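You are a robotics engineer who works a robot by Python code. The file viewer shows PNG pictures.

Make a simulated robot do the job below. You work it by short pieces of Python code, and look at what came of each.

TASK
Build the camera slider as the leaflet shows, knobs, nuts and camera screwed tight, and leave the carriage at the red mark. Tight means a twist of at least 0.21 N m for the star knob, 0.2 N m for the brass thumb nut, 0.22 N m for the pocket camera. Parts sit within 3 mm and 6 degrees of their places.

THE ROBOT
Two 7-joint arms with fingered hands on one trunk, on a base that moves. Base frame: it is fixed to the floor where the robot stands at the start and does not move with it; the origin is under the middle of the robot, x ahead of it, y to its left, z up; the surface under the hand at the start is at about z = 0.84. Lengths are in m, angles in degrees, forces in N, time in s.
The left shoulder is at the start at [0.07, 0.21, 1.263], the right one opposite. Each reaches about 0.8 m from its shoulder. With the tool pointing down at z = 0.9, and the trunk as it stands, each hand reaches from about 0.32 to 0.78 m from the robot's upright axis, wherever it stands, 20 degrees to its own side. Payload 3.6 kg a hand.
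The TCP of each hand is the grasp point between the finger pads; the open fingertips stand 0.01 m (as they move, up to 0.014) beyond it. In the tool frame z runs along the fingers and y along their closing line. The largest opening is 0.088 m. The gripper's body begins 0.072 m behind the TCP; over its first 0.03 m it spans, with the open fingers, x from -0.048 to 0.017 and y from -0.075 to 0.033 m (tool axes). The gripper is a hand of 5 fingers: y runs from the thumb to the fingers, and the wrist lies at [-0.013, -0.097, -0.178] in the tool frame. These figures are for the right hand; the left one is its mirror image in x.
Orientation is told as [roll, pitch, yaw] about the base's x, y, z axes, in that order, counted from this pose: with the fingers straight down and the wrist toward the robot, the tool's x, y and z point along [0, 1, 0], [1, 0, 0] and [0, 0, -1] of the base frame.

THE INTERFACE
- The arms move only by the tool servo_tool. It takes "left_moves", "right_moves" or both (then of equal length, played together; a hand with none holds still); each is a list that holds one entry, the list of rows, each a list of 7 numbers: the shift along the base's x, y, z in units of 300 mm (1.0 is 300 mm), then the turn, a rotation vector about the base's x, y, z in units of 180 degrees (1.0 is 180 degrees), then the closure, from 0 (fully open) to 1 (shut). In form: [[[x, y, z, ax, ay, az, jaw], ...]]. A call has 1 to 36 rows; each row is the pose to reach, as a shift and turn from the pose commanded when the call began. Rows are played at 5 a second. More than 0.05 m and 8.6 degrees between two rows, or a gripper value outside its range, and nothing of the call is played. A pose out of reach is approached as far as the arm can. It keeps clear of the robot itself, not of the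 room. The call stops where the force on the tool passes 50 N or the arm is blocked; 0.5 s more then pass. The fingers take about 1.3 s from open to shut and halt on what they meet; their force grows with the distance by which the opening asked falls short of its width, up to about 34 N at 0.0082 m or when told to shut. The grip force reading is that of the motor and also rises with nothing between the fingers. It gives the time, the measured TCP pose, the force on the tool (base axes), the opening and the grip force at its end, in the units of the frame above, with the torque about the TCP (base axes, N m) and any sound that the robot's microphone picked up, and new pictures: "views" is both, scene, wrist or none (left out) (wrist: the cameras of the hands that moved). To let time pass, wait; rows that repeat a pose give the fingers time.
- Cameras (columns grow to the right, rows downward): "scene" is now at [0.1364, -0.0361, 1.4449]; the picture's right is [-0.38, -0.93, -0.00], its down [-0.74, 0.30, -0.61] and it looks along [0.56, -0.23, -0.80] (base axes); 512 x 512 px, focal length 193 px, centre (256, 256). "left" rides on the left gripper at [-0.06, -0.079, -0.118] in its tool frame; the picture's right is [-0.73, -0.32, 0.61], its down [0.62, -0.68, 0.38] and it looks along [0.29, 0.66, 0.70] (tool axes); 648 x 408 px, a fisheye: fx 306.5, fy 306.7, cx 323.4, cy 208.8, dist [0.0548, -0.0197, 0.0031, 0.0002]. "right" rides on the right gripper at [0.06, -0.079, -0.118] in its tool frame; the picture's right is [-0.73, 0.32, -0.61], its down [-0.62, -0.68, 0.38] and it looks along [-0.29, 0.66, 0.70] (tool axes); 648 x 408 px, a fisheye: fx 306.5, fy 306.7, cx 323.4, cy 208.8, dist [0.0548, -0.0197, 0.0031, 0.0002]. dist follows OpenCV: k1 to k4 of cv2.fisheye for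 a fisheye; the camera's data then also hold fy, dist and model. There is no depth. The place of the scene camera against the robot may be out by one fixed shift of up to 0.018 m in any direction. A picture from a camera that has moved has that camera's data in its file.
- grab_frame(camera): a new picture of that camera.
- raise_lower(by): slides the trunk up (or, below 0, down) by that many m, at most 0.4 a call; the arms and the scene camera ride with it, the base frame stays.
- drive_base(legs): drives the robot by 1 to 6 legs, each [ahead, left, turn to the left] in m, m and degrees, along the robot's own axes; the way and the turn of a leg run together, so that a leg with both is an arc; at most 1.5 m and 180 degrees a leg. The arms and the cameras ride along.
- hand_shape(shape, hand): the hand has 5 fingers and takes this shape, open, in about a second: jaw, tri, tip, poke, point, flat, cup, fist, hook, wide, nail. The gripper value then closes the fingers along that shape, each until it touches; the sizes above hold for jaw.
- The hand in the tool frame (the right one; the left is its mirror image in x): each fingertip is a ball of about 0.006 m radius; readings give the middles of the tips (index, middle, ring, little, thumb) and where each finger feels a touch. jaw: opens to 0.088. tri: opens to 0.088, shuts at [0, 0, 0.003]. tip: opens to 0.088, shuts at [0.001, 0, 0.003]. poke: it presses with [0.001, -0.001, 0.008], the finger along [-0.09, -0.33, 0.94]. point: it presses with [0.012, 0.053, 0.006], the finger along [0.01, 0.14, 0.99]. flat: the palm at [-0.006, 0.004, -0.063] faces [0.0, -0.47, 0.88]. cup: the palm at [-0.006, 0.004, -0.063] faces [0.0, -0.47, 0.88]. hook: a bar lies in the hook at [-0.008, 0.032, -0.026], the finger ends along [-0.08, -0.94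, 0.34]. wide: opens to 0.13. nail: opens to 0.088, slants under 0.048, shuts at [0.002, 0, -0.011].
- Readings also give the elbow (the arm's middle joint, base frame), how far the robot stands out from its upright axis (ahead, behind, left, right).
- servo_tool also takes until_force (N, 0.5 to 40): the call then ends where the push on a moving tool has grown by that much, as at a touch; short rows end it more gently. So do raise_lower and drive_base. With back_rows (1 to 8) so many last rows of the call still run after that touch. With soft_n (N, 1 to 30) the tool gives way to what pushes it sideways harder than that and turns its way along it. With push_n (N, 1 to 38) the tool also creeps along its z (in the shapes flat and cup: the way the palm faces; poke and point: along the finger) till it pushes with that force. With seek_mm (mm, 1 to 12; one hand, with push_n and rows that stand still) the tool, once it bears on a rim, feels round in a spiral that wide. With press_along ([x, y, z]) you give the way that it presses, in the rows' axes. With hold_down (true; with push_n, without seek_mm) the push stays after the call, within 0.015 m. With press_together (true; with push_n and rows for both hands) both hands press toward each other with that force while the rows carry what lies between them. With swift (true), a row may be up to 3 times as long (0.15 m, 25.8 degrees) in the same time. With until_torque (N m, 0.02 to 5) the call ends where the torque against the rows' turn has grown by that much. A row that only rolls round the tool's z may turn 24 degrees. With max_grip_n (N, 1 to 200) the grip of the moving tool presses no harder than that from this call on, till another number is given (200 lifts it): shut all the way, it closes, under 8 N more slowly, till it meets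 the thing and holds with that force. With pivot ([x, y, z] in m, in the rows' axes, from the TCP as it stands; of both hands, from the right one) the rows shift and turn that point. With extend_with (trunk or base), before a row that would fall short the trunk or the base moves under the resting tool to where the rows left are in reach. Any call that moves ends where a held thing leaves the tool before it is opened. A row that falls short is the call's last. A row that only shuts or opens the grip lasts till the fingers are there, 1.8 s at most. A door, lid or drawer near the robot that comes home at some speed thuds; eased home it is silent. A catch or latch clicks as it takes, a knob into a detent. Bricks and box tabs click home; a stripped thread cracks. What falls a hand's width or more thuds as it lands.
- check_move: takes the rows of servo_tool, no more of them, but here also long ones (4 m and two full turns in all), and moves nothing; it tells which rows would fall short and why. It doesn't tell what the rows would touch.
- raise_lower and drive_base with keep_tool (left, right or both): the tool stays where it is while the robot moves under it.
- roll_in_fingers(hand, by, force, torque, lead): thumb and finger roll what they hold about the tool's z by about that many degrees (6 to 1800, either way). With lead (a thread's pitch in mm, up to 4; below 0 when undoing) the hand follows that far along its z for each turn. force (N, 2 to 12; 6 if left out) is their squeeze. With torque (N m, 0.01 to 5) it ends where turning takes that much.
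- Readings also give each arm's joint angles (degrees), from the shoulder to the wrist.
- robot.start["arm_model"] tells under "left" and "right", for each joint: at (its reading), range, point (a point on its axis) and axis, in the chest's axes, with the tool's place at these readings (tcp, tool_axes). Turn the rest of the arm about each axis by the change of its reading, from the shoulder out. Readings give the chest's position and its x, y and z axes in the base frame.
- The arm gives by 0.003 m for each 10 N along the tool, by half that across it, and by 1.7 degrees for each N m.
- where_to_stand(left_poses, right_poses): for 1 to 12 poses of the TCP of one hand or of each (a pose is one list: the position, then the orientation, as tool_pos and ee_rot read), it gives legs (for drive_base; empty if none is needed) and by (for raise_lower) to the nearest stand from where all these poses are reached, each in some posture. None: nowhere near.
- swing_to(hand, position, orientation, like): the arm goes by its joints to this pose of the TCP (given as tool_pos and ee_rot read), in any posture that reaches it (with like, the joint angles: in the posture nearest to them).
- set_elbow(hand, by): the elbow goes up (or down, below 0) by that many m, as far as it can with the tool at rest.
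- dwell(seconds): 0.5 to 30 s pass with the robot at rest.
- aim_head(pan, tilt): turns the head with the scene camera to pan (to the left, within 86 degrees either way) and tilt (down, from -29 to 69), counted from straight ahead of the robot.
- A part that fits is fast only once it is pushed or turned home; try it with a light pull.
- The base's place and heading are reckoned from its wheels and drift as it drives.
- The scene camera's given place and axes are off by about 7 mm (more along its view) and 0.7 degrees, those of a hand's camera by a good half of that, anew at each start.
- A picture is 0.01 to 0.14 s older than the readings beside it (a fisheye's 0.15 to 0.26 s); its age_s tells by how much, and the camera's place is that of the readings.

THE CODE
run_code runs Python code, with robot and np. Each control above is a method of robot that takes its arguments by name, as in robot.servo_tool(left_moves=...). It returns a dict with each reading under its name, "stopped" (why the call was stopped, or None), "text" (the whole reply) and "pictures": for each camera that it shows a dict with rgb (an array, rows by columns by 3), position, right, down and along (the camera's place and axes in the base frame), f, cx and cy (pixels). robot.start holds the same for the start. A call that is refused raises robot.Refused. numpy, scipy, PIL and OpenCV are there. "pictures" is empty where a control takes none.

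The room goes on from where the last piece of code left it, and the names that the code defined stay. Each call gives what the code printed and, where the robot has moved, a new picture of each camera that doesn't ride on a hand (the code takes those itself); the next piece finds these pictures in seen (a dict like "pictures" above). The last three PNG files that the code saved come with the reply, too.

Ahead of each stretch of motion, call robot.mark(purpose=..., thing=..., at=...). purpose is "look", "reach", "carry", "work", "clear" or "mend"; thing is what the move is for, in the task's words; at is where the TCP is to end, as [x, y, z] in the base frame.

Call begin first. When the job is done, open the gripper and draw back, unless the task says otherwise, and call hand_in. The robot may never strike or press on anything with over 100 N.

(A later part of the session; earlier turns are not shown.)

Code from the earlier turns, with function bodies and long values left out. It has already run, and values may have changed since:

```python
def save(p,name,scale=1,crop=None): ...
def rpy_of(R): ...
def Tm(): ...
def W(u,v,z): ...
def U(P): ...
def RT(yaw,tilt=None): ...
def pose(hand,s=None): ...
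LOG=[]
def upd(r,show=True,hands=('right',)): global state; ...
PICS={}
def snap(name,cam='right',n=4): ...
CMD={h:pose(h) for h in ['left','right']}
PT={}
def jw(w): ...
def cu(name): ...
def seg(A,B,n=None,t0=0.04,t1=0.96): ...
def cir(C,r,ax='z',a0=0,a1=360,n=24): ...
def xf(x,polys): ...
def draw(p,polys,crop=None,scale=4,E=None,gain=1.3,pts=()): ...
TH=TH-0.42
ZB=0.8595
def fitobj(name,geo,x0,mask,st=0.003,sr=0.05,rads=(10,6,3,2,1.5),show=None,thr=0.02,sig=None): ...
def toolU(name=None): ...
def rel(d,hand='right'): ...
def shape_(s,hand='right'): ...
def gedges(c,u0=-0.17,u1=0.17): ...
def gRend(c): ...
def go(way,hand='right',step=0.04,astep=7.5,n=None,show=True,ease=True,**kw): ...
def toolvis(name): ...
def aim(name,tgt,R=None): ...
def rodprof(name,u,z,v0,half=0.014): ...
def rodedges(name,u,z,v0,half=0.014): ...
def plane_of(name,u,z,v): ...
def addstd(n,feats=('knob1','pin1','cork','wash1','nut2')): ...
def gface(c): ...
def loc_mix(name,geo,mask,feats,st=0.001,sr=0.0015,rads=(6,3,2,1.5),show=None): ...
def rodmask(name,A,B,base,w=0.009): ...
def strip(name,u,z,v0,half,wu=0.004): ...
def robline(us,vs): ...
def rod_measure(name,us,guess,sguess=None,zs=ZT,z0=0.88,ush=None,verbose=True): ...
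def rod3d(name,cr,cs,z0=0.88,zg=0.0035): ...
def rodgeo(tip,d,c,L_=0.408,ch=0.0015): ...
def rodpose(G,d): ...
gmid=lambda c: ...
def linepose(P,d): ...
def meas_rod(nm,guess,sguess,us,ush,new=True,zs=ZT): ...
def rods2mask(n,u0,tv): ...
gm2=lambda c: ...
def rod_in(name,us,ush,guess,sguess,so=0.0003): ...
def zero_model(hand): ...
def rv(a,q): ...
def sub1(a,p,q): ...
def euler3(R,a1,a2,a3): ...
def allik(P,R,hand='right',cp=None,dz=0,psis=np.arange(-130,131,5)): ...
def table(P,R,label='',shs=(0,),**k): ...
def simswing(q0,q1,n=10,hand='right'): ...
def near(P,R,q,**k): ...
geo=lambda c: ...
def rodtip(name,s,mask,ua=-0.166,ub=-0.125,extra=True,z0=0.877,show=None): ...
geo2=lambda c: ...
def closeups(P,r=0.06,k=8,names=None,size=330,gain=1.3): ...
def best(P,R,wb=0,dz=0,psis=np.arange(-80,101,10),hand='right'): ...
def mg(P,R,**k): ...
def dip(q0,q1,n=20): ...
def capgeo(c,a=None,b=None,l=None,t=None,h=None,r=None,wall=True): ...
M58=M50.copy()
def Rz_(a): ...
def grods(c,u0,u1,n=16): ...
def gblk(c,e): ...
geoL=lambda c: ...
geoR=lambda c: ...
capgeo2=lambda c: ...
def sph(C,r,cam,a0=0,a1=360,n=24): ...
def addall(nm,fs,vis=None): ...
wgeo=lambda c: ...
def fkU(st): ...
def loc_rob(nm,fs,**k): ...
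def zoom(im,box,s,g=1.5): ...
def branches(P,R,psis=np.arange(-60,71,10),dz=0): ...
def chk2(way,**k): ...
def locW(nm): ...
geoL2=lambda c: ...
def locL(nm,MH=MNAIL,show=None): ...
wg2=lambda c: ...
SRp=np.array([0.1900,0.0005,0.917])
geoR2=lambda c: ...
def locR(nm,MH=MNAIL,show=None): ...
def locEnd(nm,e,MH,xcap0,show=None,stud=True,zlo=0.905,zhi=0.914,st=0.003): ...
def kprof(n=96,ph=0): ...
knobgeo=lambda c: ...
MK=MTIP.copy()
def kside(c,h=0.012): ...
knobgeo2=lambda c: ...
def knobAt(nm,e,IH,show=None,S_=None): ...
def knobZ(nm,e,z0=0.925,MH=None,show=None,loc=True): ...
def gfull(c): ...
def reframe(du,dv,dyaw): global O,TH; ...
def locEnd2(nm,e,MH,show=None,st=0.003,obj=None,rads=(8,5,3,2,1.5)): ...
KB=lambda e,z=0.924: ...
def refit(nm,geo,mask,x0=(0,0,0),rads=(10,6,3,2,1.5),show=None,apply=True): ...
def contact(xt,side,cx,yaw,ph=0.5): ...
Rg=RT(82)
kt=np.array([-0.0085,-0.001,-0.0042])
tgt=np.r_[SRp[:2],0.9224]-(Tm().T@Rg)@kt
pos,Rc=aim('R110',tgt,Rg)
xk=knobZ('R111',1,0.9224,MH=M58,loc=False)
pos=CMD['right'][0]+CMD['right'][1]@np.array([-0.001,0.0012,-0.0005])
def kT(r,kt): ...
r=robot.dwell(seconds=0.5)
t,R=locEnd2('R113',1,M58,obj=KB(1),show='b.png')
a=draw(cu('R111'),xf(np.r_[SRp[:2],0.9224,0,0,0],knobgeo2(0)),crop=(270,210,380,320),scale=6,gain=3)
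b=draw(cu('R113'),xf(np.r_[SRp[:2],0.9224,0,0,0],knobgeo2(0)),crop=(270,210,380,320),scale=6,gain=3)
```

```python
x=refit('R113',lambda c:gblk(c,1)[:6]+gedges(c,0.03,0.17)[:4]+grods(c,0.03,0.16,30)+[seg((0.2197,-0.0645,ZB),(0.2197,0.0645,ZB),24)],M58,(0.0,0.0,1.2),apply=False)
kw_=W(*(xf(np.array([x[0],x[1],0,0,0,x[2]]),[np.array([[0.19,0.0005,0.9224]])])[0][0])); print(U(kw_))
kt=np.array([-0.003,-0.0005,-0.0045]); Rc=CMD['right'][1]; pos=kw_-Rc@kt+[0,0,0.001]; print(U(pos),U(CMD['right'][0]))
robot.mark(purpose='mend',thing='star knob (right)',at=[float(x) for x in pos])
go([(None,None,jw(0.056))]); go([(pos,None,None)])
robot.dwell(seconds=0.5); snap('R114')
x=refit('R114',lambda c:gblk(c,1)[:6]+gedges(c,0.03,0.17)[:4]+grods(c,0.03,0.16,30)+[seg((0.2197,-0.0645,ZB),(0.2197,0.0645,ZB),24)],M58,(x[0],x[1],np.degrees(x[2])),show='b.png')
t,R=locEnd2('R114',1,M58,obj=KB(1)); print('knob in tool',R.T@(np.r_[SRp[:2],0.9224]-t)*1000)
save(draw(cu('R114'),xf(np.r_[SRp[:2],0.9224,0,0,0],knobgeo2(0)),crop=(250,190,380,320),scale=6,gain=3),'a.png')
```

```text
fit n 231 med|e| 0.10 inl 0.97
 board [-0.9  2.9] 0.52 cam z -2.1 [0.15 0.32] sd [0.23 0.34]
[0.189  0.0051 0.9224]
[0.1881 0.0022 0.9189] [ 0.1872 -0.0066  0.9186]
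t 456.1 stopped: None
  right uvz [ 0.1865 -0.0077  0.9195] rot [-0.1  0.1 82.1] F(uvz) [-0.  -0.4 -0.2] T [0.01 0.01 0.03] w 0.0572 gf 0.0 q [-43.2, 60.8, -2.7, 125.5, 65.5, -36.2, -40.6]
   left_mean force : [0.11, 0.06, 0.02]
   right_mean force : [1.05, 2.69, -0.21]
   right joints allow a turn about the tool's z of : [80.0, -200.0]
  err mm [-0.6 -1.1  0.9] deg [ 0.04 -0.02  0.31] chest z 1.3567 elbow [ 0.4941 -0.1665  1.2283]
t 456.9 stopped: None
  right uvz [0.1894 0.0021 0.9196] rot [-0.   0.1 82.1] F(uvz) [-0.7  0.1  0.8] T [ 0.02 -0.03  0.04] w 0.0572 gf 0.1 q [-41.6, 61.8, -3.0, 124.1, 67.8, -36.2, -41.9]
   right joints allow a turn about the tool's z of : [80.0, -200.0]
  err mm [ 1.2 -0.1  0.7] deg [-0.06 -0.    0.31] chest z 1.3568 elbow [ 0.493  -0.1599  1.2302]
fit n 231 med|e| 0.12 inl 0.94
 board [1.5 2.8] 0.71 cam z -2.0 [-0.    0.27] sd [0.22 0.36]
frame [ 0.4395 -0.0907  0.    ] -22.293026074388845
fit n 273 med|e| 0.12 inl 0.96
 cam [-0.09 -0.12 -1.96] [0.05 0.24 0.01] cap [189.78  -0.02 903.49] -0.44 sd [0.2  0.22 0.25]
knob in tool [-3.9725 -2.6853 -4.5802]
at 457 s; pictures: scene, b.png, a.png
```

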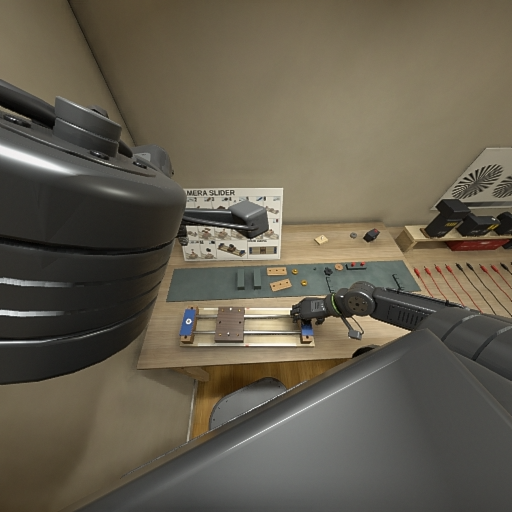

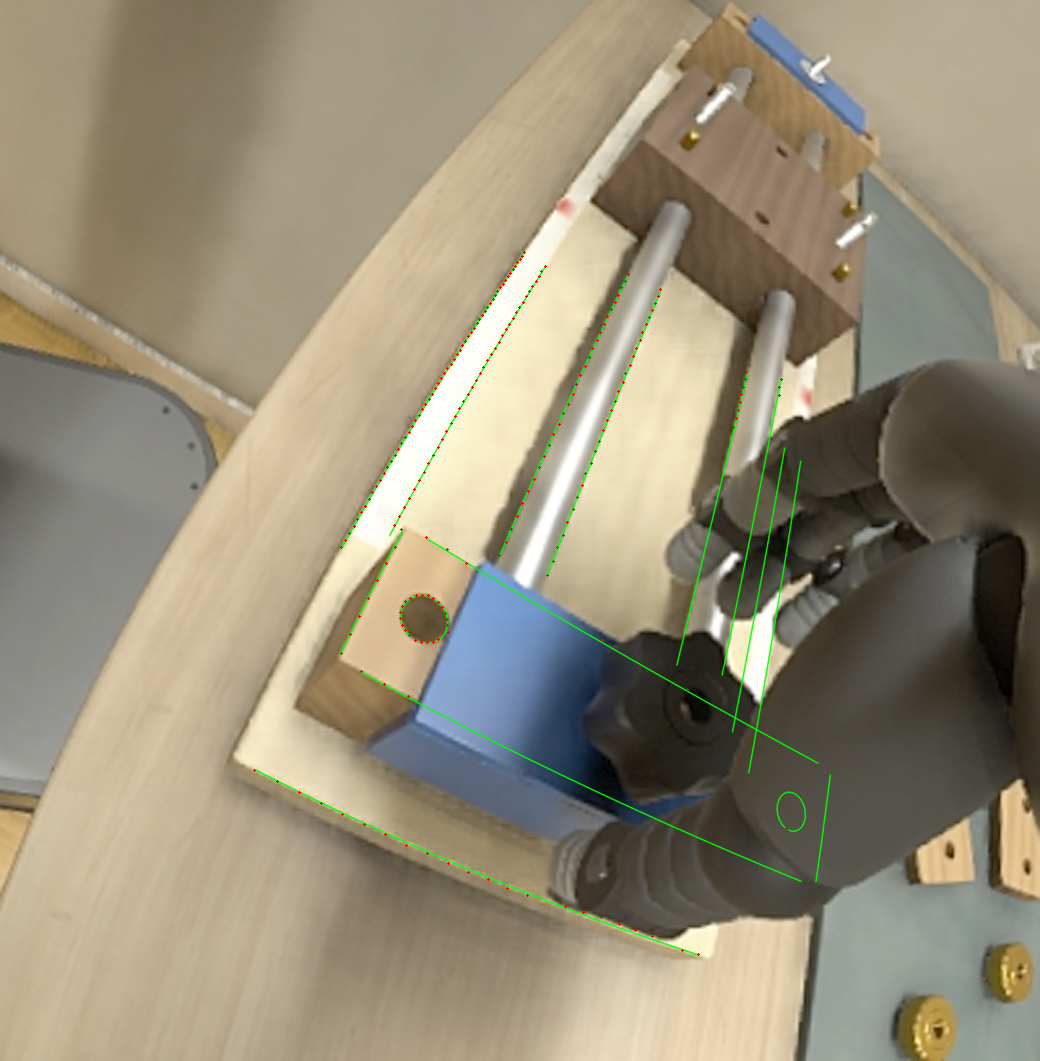

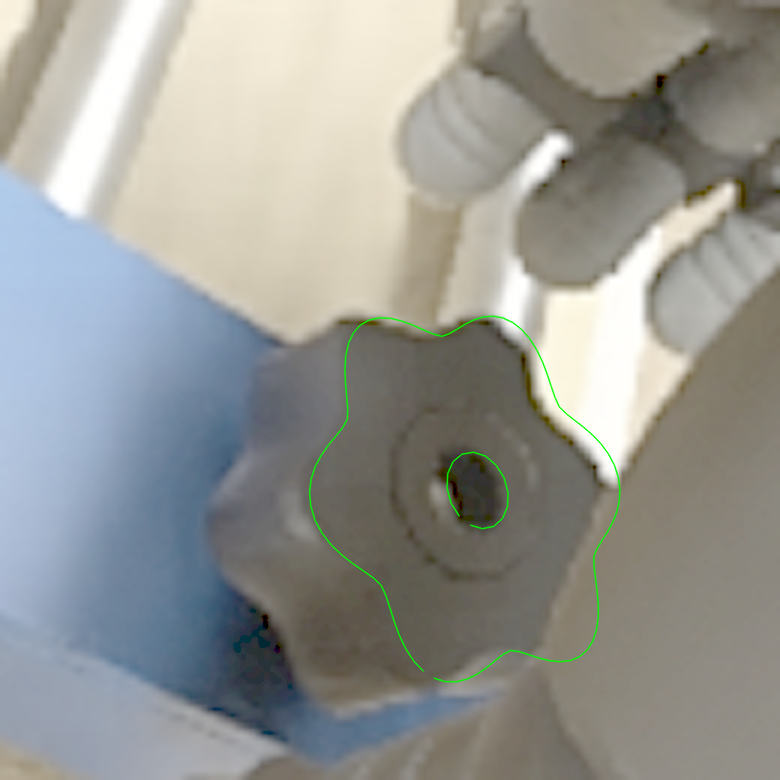

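```python
robot.mark(purpose='work',thing='star knob (right)',at=[float(x) for x in CMD['right'][0]])
pos=CMD['right'][0]+CMD['right'][1]@np.array([-0.0012,-0.0018,0.0]); kt=np.array([-0.0026,-0.0009,0])
def rd(r,kt):
    print('  t',r['t'],r['stopped'],'yaw %.1f'%(rpy_of(pose('right',r)[1])[2]-TH),'F',(np.array(r['right_ft_force'])@pose('right',r)[1]).round(1),'twist %.2f'%kT(r,kt),'w',r['right_grip_width'],'gf',r['right_finger_force'],'tips',np.round(np.array(r['right_fingertips'])[[0,1,2,4]]*1000,1).tolist(),[x is not None for x in r.get('right_touch',[])],[r[k] for k in r if 'sound' in k or 'heard' in k])
def turn(a,kt,astep=2.0,**k):
    p,R=CMD['right']; c=p+R@np.array(kt); way=[]; n=int(np.ceil(abs(a)/astep))
    for i in range(1,n+1):
        Rn=Rz_(a*i/n)@R; way.append((c-Rn@np.array(kt),Rn,None))
    return go(way,astep=25,ease=False,show=False,**k)
go([(pos,None,jw(0.045))],show=False); r=go([(None,None,1.0)],max_grip_n=24,show=False); rd(r,kt)
if r['right_grip_width']>0.022:
    for i in range(2):
        r=turn(-4,kt); rd(r,kt)
        if kT(r,kt)>0.27 or r['right_grip_width']<0.022: break
```

```text
t 460.3 None yaw 81.4 F [ 1.7 -0.5  0. ] twist 0.03 w 0.0204 gf 23.7 tips [[6.1, 16.5, 4.3], [-10.2, 19.2, 3.3], [-23.6, 11.0, -0.4], [0.0, -17.4, 1.8]] [True, True, False, False, True] []
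at 460 s; pictures: scene
```

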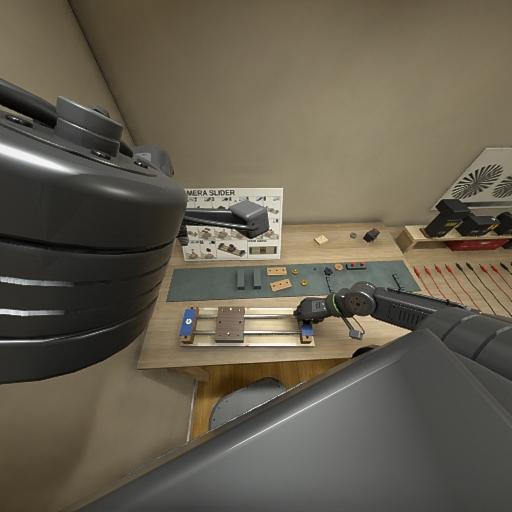

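```python
kt=np.array([-0.003,0.0,0])
for i in range(3):
    r=turn(-4,kt); rd(r,kt)
    if kT(r,kt)>0.27 or r['right_grip_width']<0.018 or r['stopped']: break
```

```text
t 461.1 None yaw 77.5 F [ 2.  -1.3 -0.9] twist 0.06 w 0.0183 gf 24.4 tips [[4.9, 15.5, 4.1], [-10.2, 19.2, 3.3], [-23.6, 11.0, -0.4], [-1.0, -16.2, 1.9]] [True, True, False, False, True] []
  t 462.1 None yaw 73.7 F [ 3.5 -0.9  0. ] twist 0.15 w 0.0185 gf 24.7 tips [[6.1, 15.9, 3.0], [-10.2, 19.2, 3.3], [-23.6, 11.0, -0.4], [-1.2, -16.8, 1.8]] [True, True, False, False, True] []
  t 462.9 None yaw 69.7 F [ 3.2  0.7 -0.1] twist 0.17 w 0.0182 gf 23.7 tips [[6.1, 15.9, 3.0], [-9.6, 20.3, 3.6], [-23.6, 11.0, -0.4], [-1.2, -16.8, 1.8]] [True, True, False, False, True] []
at 463 s; pictures: scene
```

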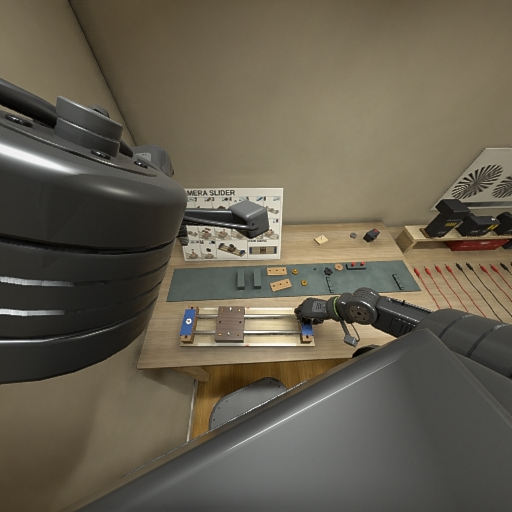

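```python
for i in range(3):
    r=turn(-4,kt); rd(r,kt)
    if kT(r,kt)>0.27 or r['right_grip_width']<0.016 or r['stopped']: break
snap('R115'); save(zoom(PICS['R115']['rgb'],(180,130,440,370),3.5,2.2),'a.png')
```

```text
t 463.9 None yaw 65.7 F [ 4.2  1.7 -0.6] twist 0.19 w 0.018 gf 24.0 tips [[6.1, 13.4, 4.5], [-10.2, 17.8, 4.4], [-22.7, 9.9, 0.0], [4.1, -13.8, 2.1]] [True, True, True, False, True] []
  t 464.7 None yaw 61.9 F [4.3 1.4 0.4] twist 0.14 w 0.0179 gf 24.0 tips [[6.2, 12.5, 3.1], [-10.2, 17.8, 4.4], [-22.7, 9.9, 0.0], [2.9, -14.6, 2.1]] [True, True, True, False, True] []
  t 465.5 None yaw 57.9 F [6.2 2.3 0.1] twist 0.10 w 0.0173 gf 24.3 tips [[6.2, 12.5, 3.1], [-8.3, 18.9, 4.1], [-22.3, 11.3, -0.4], [2.5, -15.2, 2.3]] [True, True, True, False, True] []
at 465 s; pictures: scene, a.png
```

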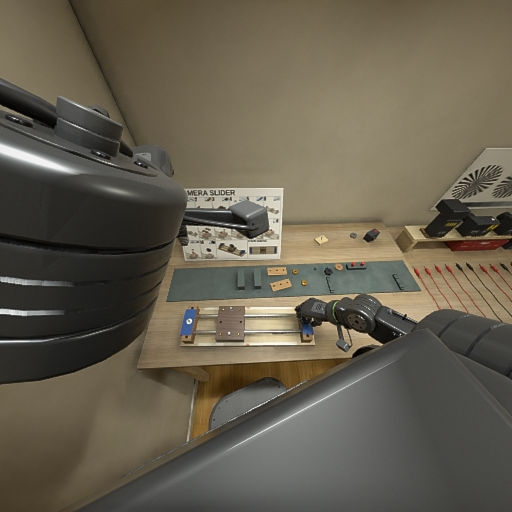

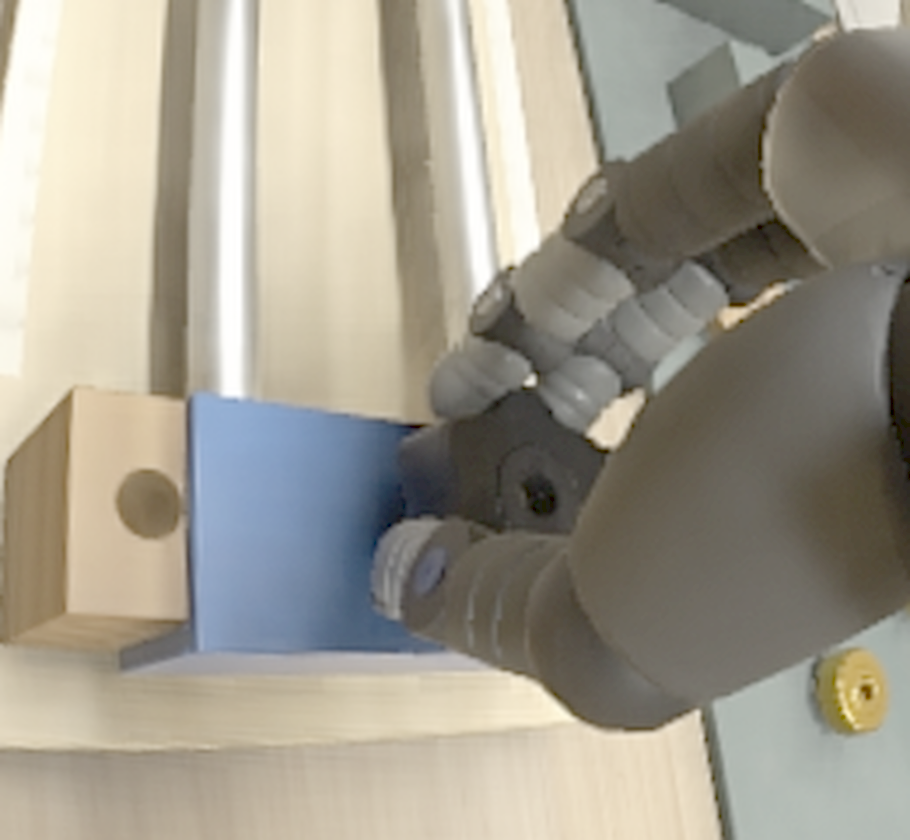

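```python
r=robot.dwell(seconds=0.5); upd(r,show=False); snap('R116'); rd(r,kt); print(r['right_touch'],r['right_ft_torque'])
t,R=locEnd2('R116',1,M58,obj=KB(1)); print(t); kin=R.T@(np.r_[SRp[:2],0.9224]-t); print('knob in tool',kin*1000)
p=cu('R116'); G=xf(np.r_[SRp[:2],0.9224,0,0,0],knobgeo2(0))
for tp in np.array(r['right_fingertips'])[[0,1,2,4]]:
    C=t+R@tp; G.append(cir(C,0.006)); d=C-SRp; print('tip r %.1f ang %.0f z %.1f'%(np.hypot(*d[:2])*1000,np.degrees(np.arctan2(d[1],d[0]))%360,C[2]*1000))
for tp in r['right_touch']:
    if tp is not None:
        C=t+R@np.array(tp); d=C-SRp; print('touch r %.1f ang %.0f z %.1f'%(np.hypot(*d[:2])*1000,np.degrees(np.arctan2(d[1],d[0]))%360,C[2]*1000))
save(draw(p,G,crop=(270,200,400,330),scale=7,gain=3),'a.png')
for l in LOG:
    if 300<l['t']<436 and l.get('right_shape')=='tip' and l['right_finger_force']>2: print(l['t'],l['right_grip_width'],l['right_finger_force'],l.get('right_touch'))
```

```text
t 466.0 None yaw 57.5 F [ 4.1  4.4 -0.2] twist 0.02 w 0.0169 gf 23.7 tips [[5.8, 11.0, 3.1], [-9.1, 19.4, 2.9], [-22.3, 11.3, -0.4], [5.1, -12.1, 0.4]] [True, True, True, False, True] []
[[0.0036, 0.0087, 0.003], [-0.0088, 0.0146, 0.0024], [-0.0206, 0.0091, -0.0003], None, [0.0024, -0.0097, 0.0017]] [0.0, -0.02, 0.03]
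fit n 325 med|e| 0.23 inl 0.91
 cam [-2.68 -3.47 -2.95] [-0.01  0.16 -0.38] cap [189.74  -1.19 903.36] -0.4 sd [0.21 0.18 0.23]
[ 0.1846 -0.0053  0.9177]
knob in tool [-7.7417 -1.3885 -4.7527]
tip r 18.4 ang 195 z 914.6
tip r 20.8 ang 144 z 914.8
tip r 19.3 ang 98 z 918.0
tip r 16.7 ang 277 z 917.3
touch r 15.2 ang 196 z 914.7
touch r 16.0 ang 144 z 915.3
touch r 16.6 ang 96 z 917.9
touch r 13.1 ang 276 z 916.0
330.3 0.0264 6.3 [[-0.0016, 0.0137, 0.0031], None, None, None, [0.0003, -0.0156, 0.002]]
330.8 0.0264 6.2 [[-0.0004, 0.0141, 0.0031], None, None, None, [0.0004, -0.0158, 0.0018]]
335.7 0.0274 2.9 [[-0.0006, 0.0144, 0.0035], None, None, None, [-0.0012, -0.0159, 0.0026]]
338.9 0.0277 2.8 [[-0.0008, 0.0139, 0.0028], None, None, None, [-0.0022, -0.0161, 0.002]]
339.4 0.0276 3.3 [[-0.0009, 0.0135, 0.0031], None, None, None, [-0.0021, -0.0158, 0.002]]
340.7 0.0263 3.0 [[0.0006, 0.0135, 0.003], None, None, None, [-0.0012, -0.0153, 0.0027]]
341.2 0.0263 3.1 [[0.0002, 0.014, 0.0028], None, None, None, [-0.0003, -0.0153, 0.0033]]
at 466 s; pictures: scene, a.png
```

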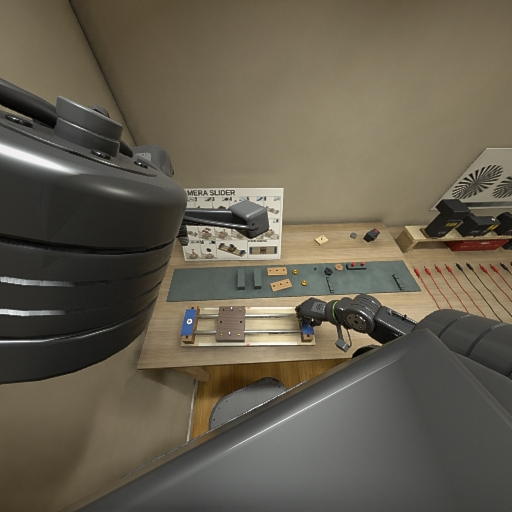

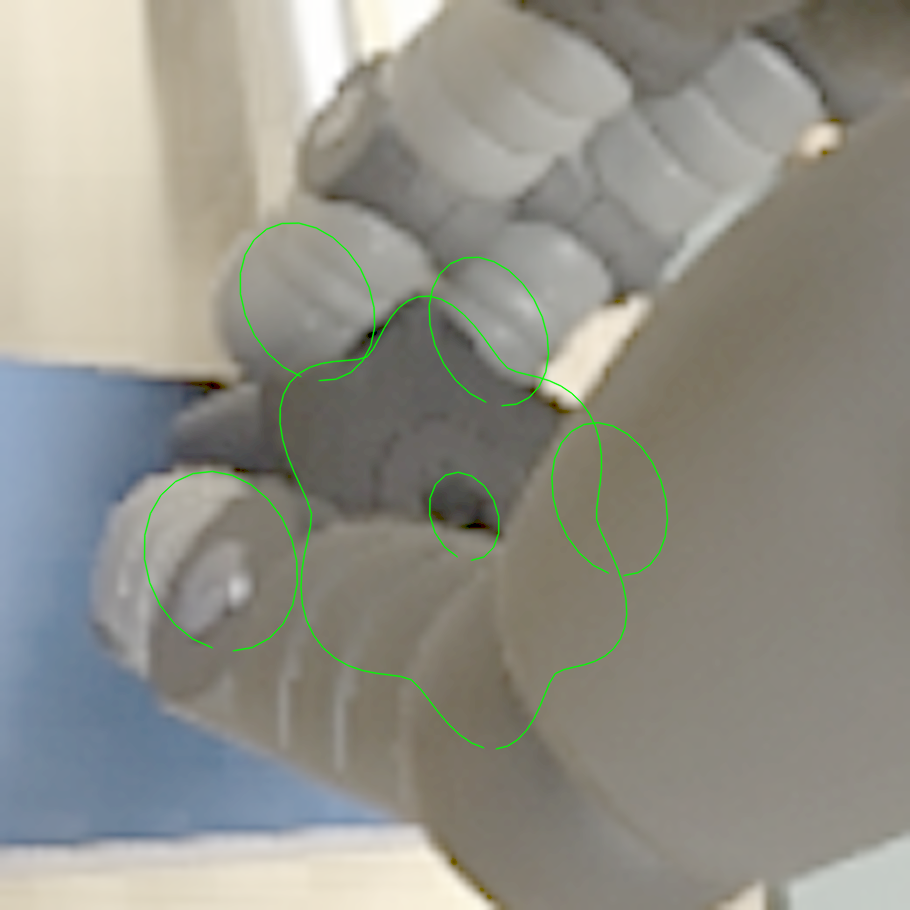

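```python
kw_=pose('right')[0]+pose('right')[1]@np.array([-0.0085,-0.001,0]); kw_[2]=0.9224
Rc=RT(88); kt=np.array([0.001,-0.0005,-0.0045]); pos=kw_-Rc@kt+[0,0,0.001]; print(U(pos),U(CMD['right'][0]))
robot.mark(purpose='mend',thing='star knob (right)',at=[float(x) for x in pos])
go([(None,None,jw(0.054))],show=False); go([(pos,Rc,None)])
robot.dwell(seconds=0.5); snap('R117')
gRe=lambda c:gblk(c,1)[:6]+gedges(c,0.03,0.17)[:4]+grods(c,0.03,0.16,30)+[seg((0.2197,-0.0645,ZB),(0.2197,0.0645,ZB),24)]
x=refit('R117',gRe,M58,(0,0,0.7),show='b.png')
t,R=locEnd2('R117',1,M58,obj=KB(1)); print('knob in tool',R.T@(np.r_[SRp[:2],0.9224]-t)*1000)
save(draw(cu('R117'),xf(np.r_[SRp[:2],0.9224,0,0,0],knobgeo2(0)),crop=(250,190,380,320),scale=6,gain=3),'a.png')
```

```text
[0.1917 0.0062 0.9189] [ 0.1874 -0.0016  0.9189]
t 470.2 stopped: None
  right uvz [0.192  0.0061 0.9195] rot [ 0.  -0.1 88.4] F(uvz) [-0.4  0.3  0. ] T [-0.04  0.01  0.  ] w 0.057 gf 0.0 q [-36.7, 67.2, -7.5, 120.8, 78.8, -35.9, -52.9]
   right joints allow a turn about the tool's z of : [90.0, -190.0]
  err mm [ 0.3 -0.1  0.6] deg [0.   0.1  0.39] chest z 1.3561 elbow [ 0.4892 -0.1429  1.2433]
fit n 224 med|e| 0.13 inl 0.94
 board [1.5 2.5] 0.45 cam z -1.6 [0.04 0.51] sd [0.26 0.36]
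frame [ 0.4412 -0.093   0.    ] -21.844642506132537
fit n 268 med|e| 0.15 inl 0.92
 cam [-0.4   0.14 -1.28] [-0.04  0.35 -0.04] cap [189.7    0.04 903.49] -0.27 sd [0.23 0.24 0.25]
knob in tool [ 1.3217 -0.7371 -4.4295]
at 471 s; pictures: scene, b.png, a.png
```

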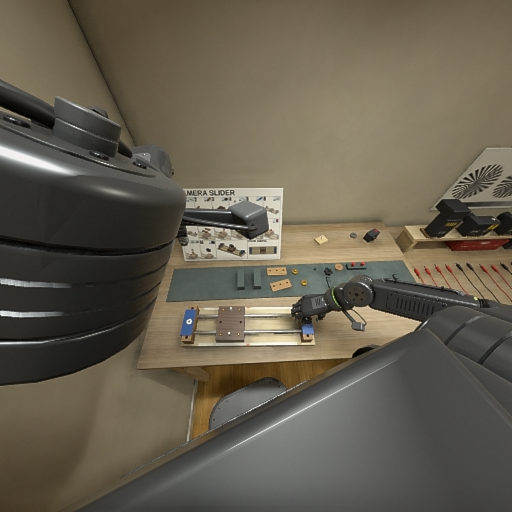

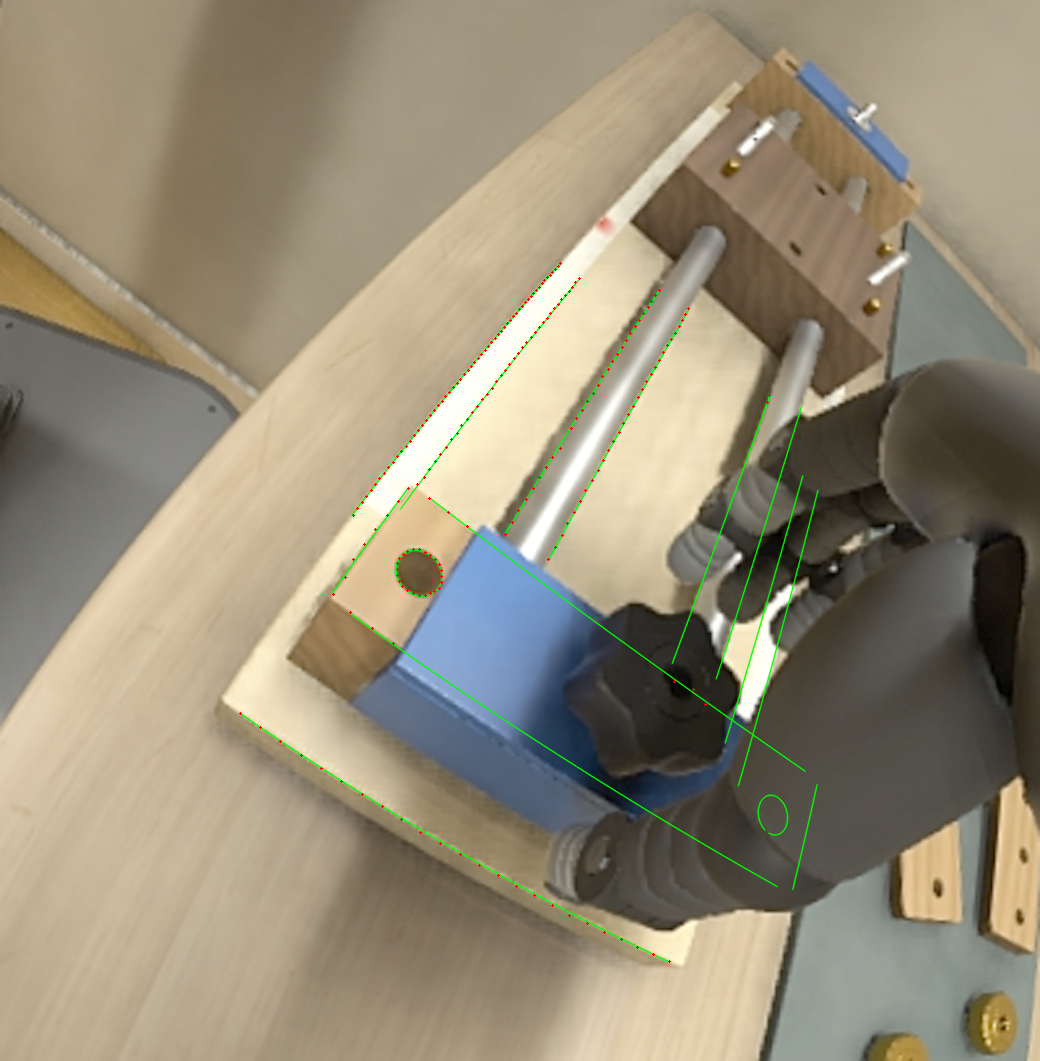

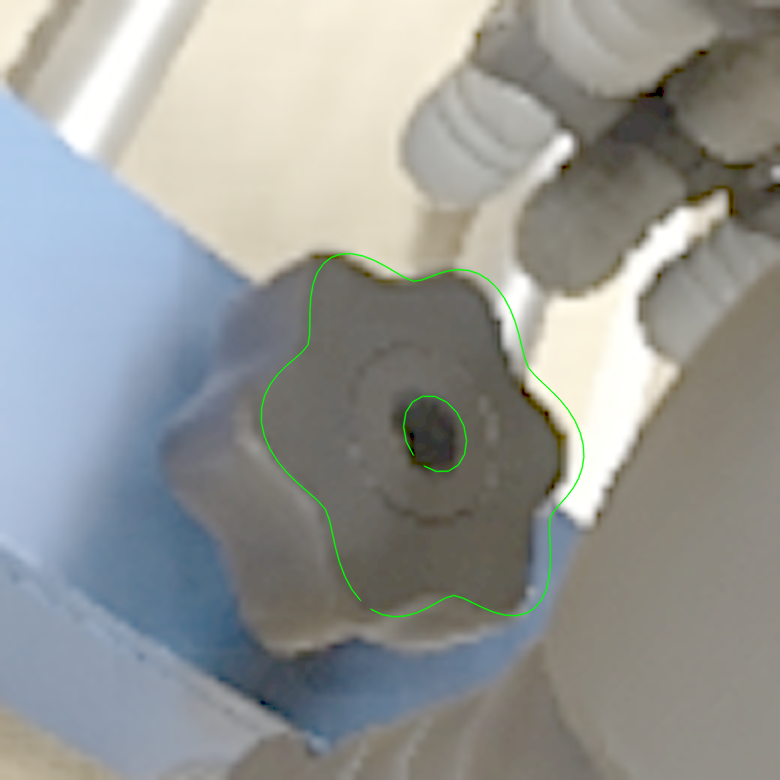

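```python
robot.mark(purpose='work',thing='star knob (right)',at=[float(x) for x in CMD['right'][0]])
kt=np.array([0.0015,-0.0007,0])
def stroke(a,kt,astep=4.0,close=1.0,**k):
    p,R=CMD['right']; c=p+R@np.array(kt); way=[(p,R,close)] if close is not None else []; n=int(np.ceil(abs(a)/astep))
    for i in range(1,n+1):
        Rn=Rz_(a*i/n)@R; way.append((c-Rn@np.array(kt),Rn,None))
    return go(way,astep=25,ease=False,show=False,**k)
r=stroke(-28,kt,max_grip_n=200,until_torque=0.25); rd(r,kt); print(r['right_ft_torque'],r.get('right_touch'))
snap('R118',n=1); save(zoom(PICS['R118']['rgb'],(180,130,440,370),3.5,2.2),'a.png')
```

```text
t 474.0 stopped in row 5 (right hand): the torque grew by the amount asked; the commanded pose is now the measured one yaw 76.8 F [ 1.7  0.3 -0.2] twist 0.31 w 0.0183 gf 34.6 tips [[3.3, 19.3, 3.3], [-11.7, 17.3, 3.2], [-22.8, 12.3, -0.2], [-7.1, -16.5, 1.0]] [True, True, False, False, True] []
[0.03, 0.0, 0.31] [[0.001, 0.0172, 0.0029], [-0.0089, 0.0157, 0.0032], None, None, [-0.0053, -0.0135, 0.0006]]
at 474 s; pictures: scene, a.png
```

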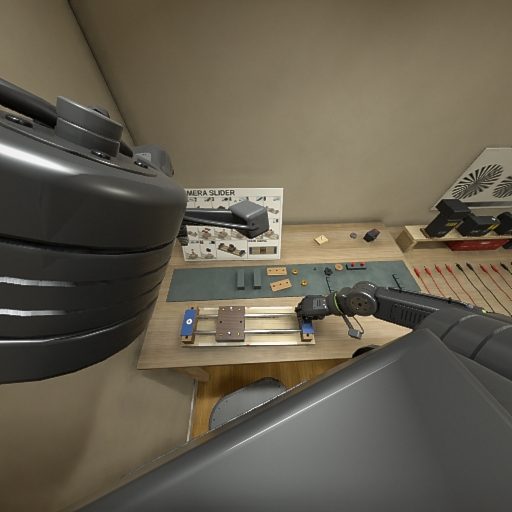

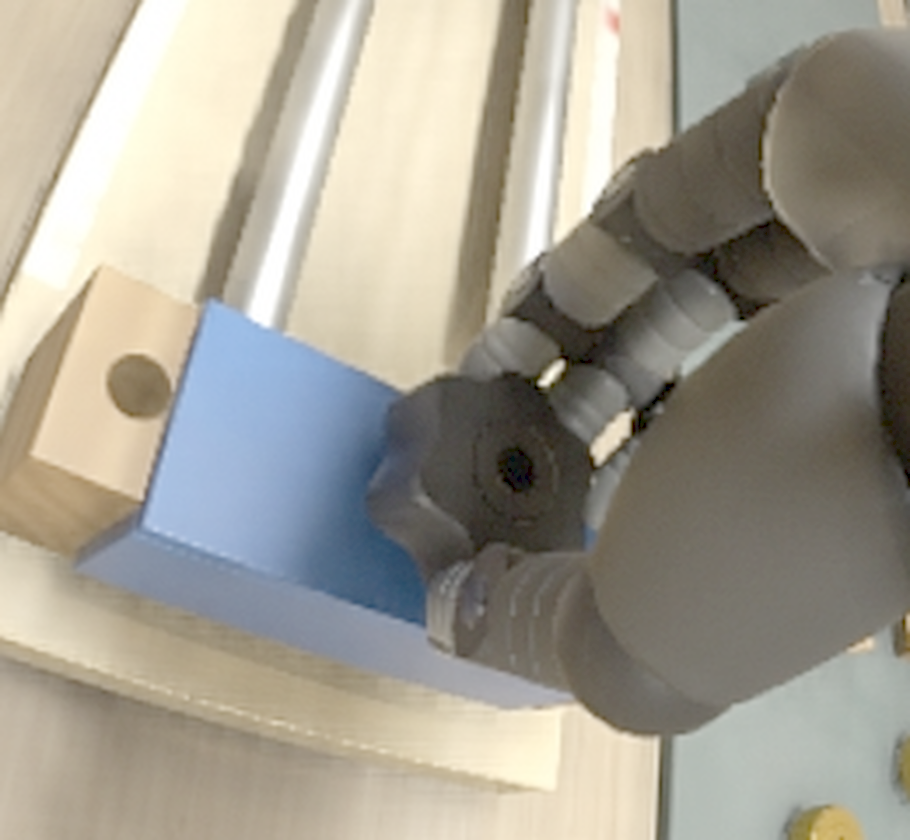

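```python
robot.mark(purpose='clear',thing='star knob (right)',at=[float(x) for x in rel([0,0.01,0.04])])
go([(None,None,jw(0.056)),(rel([0,0,0.02]),None,None,0.02),(rel([0.012,0.02,0.045]),RT(72),None)])
robot.dwell(seconds=0.5); snap('R119')
print({k:U(PT[k]).round(4).tolist() for k in ['knob1','cork','wash1','pin1','pin2','nut1','nut2']})
save(closeups(U(PT['knob1']),r=0.075,k=8),'a.png')
x=refit('R119',gRe,M58,(0,0,0),show='b.png')
```

```text
t 476.4 stopped: None
  right uvz [0.2028 0.0197 0.9642] rot [-0.2  0.  71.6] F(uvz) [ 0.1  0.2 -0.5] T [-0.04 -0.03  0.01] w 0.058 gf 0.0 q [-53.5, 65.6, 13.6, 129.1, 67.9, -34.9, -29.3]
   right joints allow a turn about the tool's z of : [100.0, -190.0]
  err mm [ 0.  -2.1  0.6] deg [ 0.19 -0.06 -0.36] chest z 1.3578 elbow [ 0.5014 -0.1754  1.2614]
{'knob1': [0.3305, 0.2171, 0.8632], 'cork': [0.3821, 0.238, 0.8598], 'wash1': [0.2812, 0.2378, 0.8545], 'pin1': [0.4359, 0.2398, 0.8817], 'pin2': [0.4772, 0.2458, 0.8817], 'nut1': [0.1921, 0.2202, 0.8571], 'nut2': [0.2216, 0.1673, 0.8571]}
fit n 396 med|e| 0.20 inl 0.92
 board [ 0.3 -0.4] 0.46 cam z -1.5 [-0.14  0.28] sd [0.29 0.3 ]
frame [ 0.4408 -0.0931  0.    ] -21.388979672944483
at 477 s; pictures: scene, a.png, b.png
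```

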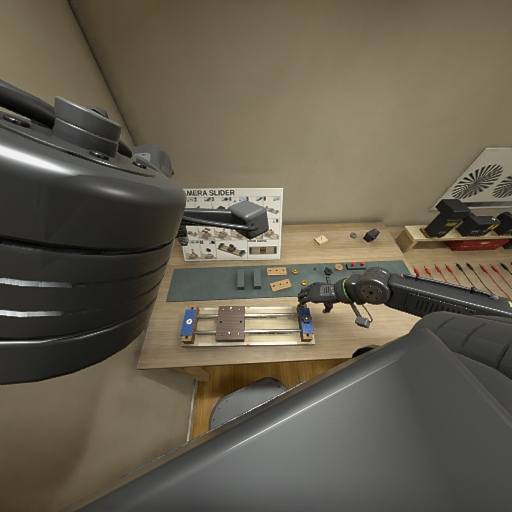

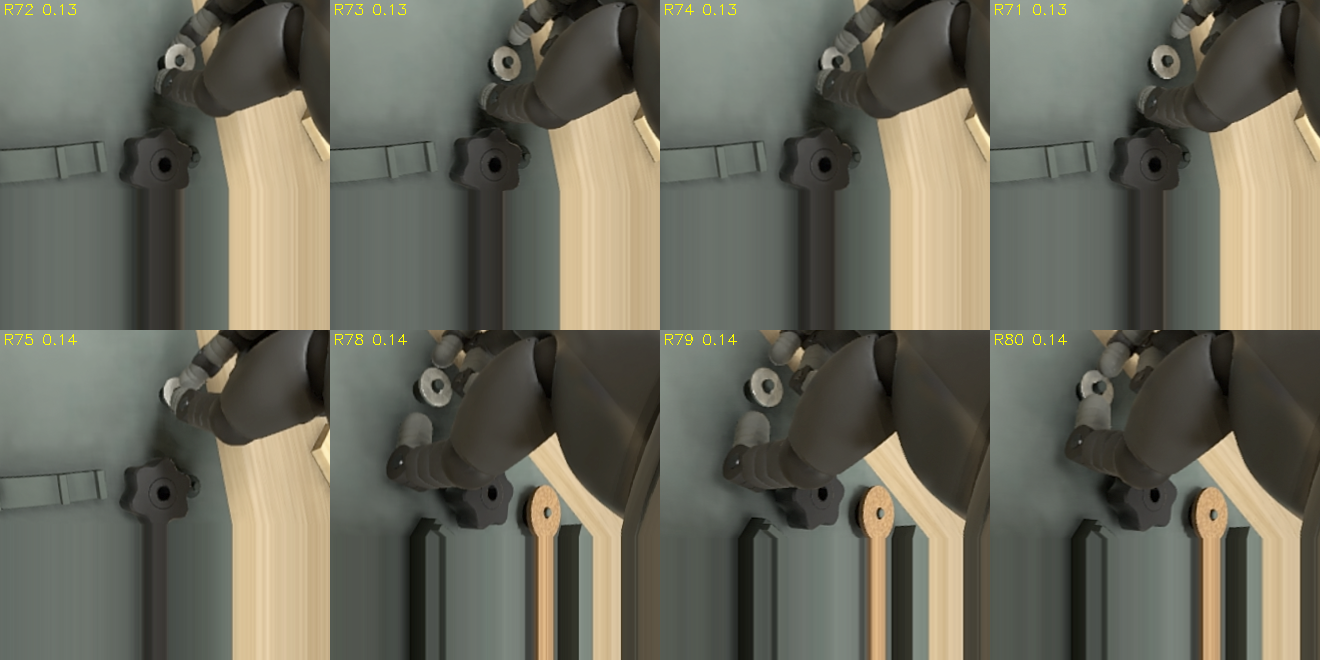

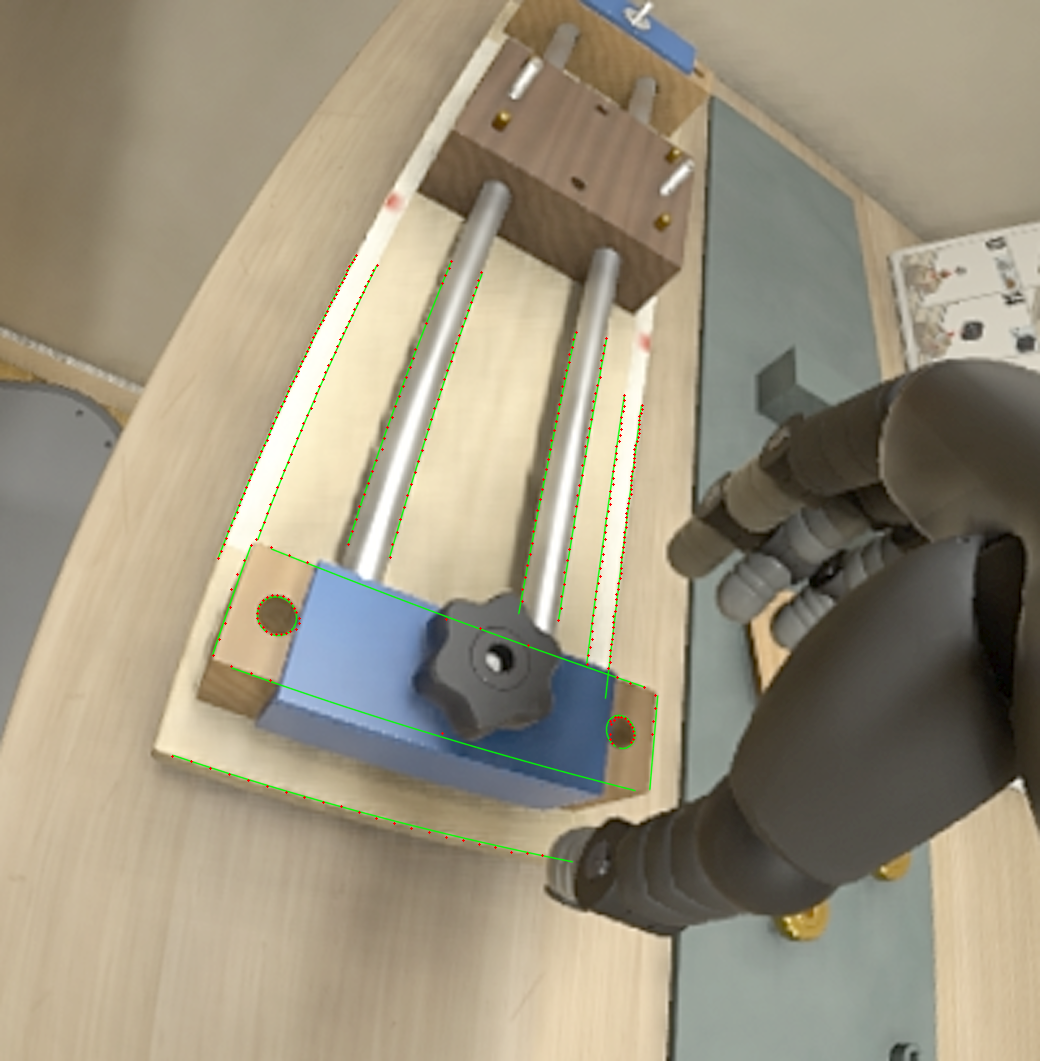

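```python
K1=U(PT['knob1']); print(K1)
for y in (45,60): table(W(K1[0],K1[1],0.861),RT(y),'knob1 yaw %d'%y)
for y in (100,80,60,40,20): table(W(-0.19,0,0.92),RT(y),'left stud yaw %d'%y)
Rg=RT(55)
chk2([(W(K1[0],K1[1]-0.005,0.90),Rg,jw(0.046)),(W(K1[0],K1[1],0.861),Rg,None),(W(K1[0],K1[1],0.96),Rg,None),(W(-0.19,0.0,0.96),RT(80),None),(W(-0.19,0.0,0.92),RT(80),None)],step=0.05)
for l in LOG:
    if 320<l['t']<365: print(l['t'],U(l['right_tool_pos']).round(4),round(l['right_ee_rot'][2]-TH),l['right_grip_width'],l['right_finger_force'],l['stopped'],l.get('fingers rolled'),l.get('strokes'))
```

```text
[0.3319 0.2149 0.8632]
knob1 yaw 45
   sh0 N psi -110..10 best -15 mg 52 [  2.  63. -30.  70. 109. -29. -59.] [ 0.45 -0.08  1.21]
   sh0 N psi 30..40 best 35 mg 11 [  70.   67. -136.   70. -142.  -19. -132.] [0.42 0.01 1.29]
   sh0 N psi 125..130 best 130 mg 8 [  72.   18.  139.   70.  -52.  -70. -141.] [0.22 0.08 1.25]
   sh0 F psi -110..40 best 10 mg 64 [ 32.  72. -79.  70. -28.  17.  96.] [ 0.44 -0.04  1.26]
   sh0 F psi 125..130 best 130 mg 8 [ 72.  18. 139.  70. 128.  70.  39.] [0.22 0.08 1.25]
knob1 yaw 60
   sh0 N psi -90..10 best -15 mg 40 [ 10.  62. -36.  62. 119. -41. -82.] [ 0.43 -0.06  1.21]
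   sh0 N psi 40..40 best 40 mg 8 [  70.   63. -139.   62. -155.  -32. -128.] [0.4  0.02 1.28]
   sh0 N psi 125..130 best 130 mg 8 [  70.   22.  139.   62.  -63.  -73. -145.] [0.24 0.08 1.24]
   sh0 F psi -90..40 best 15 mg 50 [ 42.  69. -92.  62. -18.  31.  77.] [ 0.43 -0.02  1.26]
   sh0 F psi 125..130 best 130 mg 8 [ 70.  22. 139.  62. 117.  73.  35.] [0.24 0.08 1.24]
left stud yaw 100
   sh0 N psi -65..75 best 20 mg 41 [ 57.  18. -97.  90.  58. -38.  -1.] [0.18 0.05 1.19]
   sh0 F psi -60..0 best -25 mg 18 [  26.   11.  -55.   90. -137.   63.  153.] [ 0.18 -0.06  1.09]
   sh0 F psi 40..70 best 55 mg 19 [  80.    9. -128.   90. -127.   16. -149.] [0.12 0.08 1.29]
left stud yaw 80
   sh0 N psi -75..80 best 30 mg 40 [  61.   17. -105.   96.   32.  -41.   44.] [0.17 0.06 1.2 ]
   sh0 F psi -45..-35 best -40 mg 4 [  13.    3.  -44.   96. -160.   66.  166.] [ 0.17 -0.12  1.06]
   sh0 F psi -5..65 best 20 mg 17 [  53.   19.  -95.   96. -147.   45. -146.] [0.19 0.04 1.18]
left stud yaw 60
   sh0 N psi -75..85 best 45 mg 29 [  68.   12. -115.   98.   21.  -52.   81.] [0.14 0.07 1.23]
   sh0 F psi 25..85 best 60 mg 5 [  77.    6. -127.   98. -159.   48.  -85.] [0.11 0.07 1.27]
left stud yaw 40
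   sh0 N psi -65..90 best 65 mg 18 [  77.    1. -127.   97.   26.  -63.  111.] [0.08 0.06 1.27]
   sh0 F psi -60..-50 best -60 mg 5 [  -4.  -15.  -34.   97.  157.   66. -167.] [ 0.12 -0.24  1.06]
   sh0 F psi 45..90 best 75 mg 13 [  82.   -4. -134.   97. -151.   59.  -61.] [0.06 0.06 1.3 ]
left stud yaw 20
   sh0 N psi -60..-40 best -50 mg 7 [ -0. -14. -42.  93. -35. -74.  42.] [ 0.11 -0.22  1.07]
   sh0 N psi 60..95 best 80 mg 12 [  82.  -10. -134.   93.   40.  -69.  132.] [0.03 0.04 1.3 ]
   sh0 F psi -60..-40 best -50 mg 7 [  -0.  -14.  -42.   93.  145.   74. -138.] [ 0.11 -0.22  1.07]
   sh0 F psi 60..95 best 80 mg 12 [  82.  -10. -134.   93. -140.   69.  -48.] [0.03 0.04 1.3 ]
21 every row is in reach
321.7 [0.5299 0.2365 0.8923] -4 0.0295 0.0 None None None
322.6 [0.5299 0.2367 0.8922] -4 0.0776 0.1 None None None
328.6 [0.529  0.2351 0.8608] -4 0.0415 0.0 None None None
330.3 [0.5289 0.235  0.8608] -4 0.0264 6.3 None None None
330.8 [0.5289 0.235  0.8608] -4 0.0264 6.2 None None None
335.7 [0.1779 0.0044 0.9414] 101 0.0274 2.9 None None None
338.9 [0.1782 0.004  0.9263] 101 0.0277 2.8 None None None
339.4 [0.1782 0.0036 0.9262] 101 0.0276 3.3 None None None
340.7 [0.1794 0.0053 0.9243] 101 0.0263 3.0 stopped in row 4 (right hand): the force on the tool changed by as much as was asked; the commanded pose now lies on the row's line, as far along as the tool got None None
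341.2 [0.1795 0.0054 0.9244] 101 0.0263 3.1 None None None
363.6 [0.1791 0.0044 0.9233] 101 0.0288 0.1 None 360.0 11
at 477 s; pictures: scene
```

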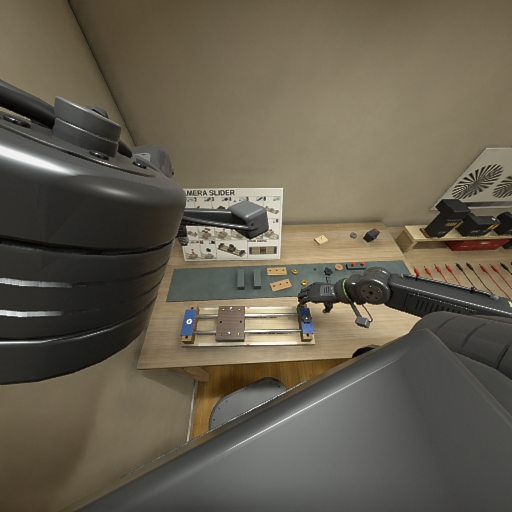

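```python
Rg=RT(52); kin=np.array([0.0003,-0.001,-0.002]); tg=K1-(Tm().T@Rg)@kin
robot.mark(purpose='reach',thing='star knob (second)',at=[float(x) for x in W(*tg)])
shape_('tip')
go([(W(tg[0]-0.01,tg[1]-0.02,0.925),Rg,jw(0.05)),(W(tg[0],tg[1],0.888),Rg,jw(0.044),0.025)])
robot.dwell(seconds=0.5); snap('R120'); p=cu('R120')
x0=np.r_[K1,0,0,np.radians(42-(TH+20.66))]
xk=fitobj('R120',knobgeo2,x0,MK,sig=[0.003,0.003,0.0003,0.003,0.003,0.1],rads=(8,5,3,2,1.5),thr=0.006)
save(draw(p,xf(xk,knobgeo2(0)),crop=(180,180,400,380),scale=4,gain=2.2),'a.png')
```

```text
t 477.8 stopped: None
  right uvz [0.2031 0.0188 0.964 ] rot [-0.2  0.  71.2] F(uvz) [-0.   0.3  0. ] T [ 0.02 -0.01  0.03] w 0.0817 gf 0.1 q [-53.5, 65.6, 13.6, 129.1, 68.0, -34.9, -29.4]
[[-0.0001, 0.0486, 0.002], [-0.0087, -0.0032, -0.0381], [-0.0208, -0.0053, -0.0441], [-0.0313, -0.0074, -0.0471], [0.0001, -0.0501, 0.0011]]
t 480.4 stopped: None
  right uvz [0.3324 0.2144 0.8883] rot [ 0.   0.6 51.6] F(uvz) [-0.5 -0.1  1.1] T [-0.03 -0.01 -0.02] w 0.0446 gf 0.1 q [-6.2, 57.9, -8.7, 74.2, 94.8, -43.7, -59.2]
   right joints allow a turn about the tool's z of : [20.0, -50.0]
  err mm [ 1.1 -1.3  0.3] deg [-0.37 -0.47 -0.41] chest z 1.3579 elbow [ 0.4427 -0.1025  1.1877]
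fit n 76 med|e| 0.28 inl 0.84
 obj mm [332.22 215.52 863.31] deg [ 0.05 -0.01 41.45] sd [0.09 0.19 0.27] [0.16 0.17 0.59]
at 481 s; pictures: scene, a.png
```

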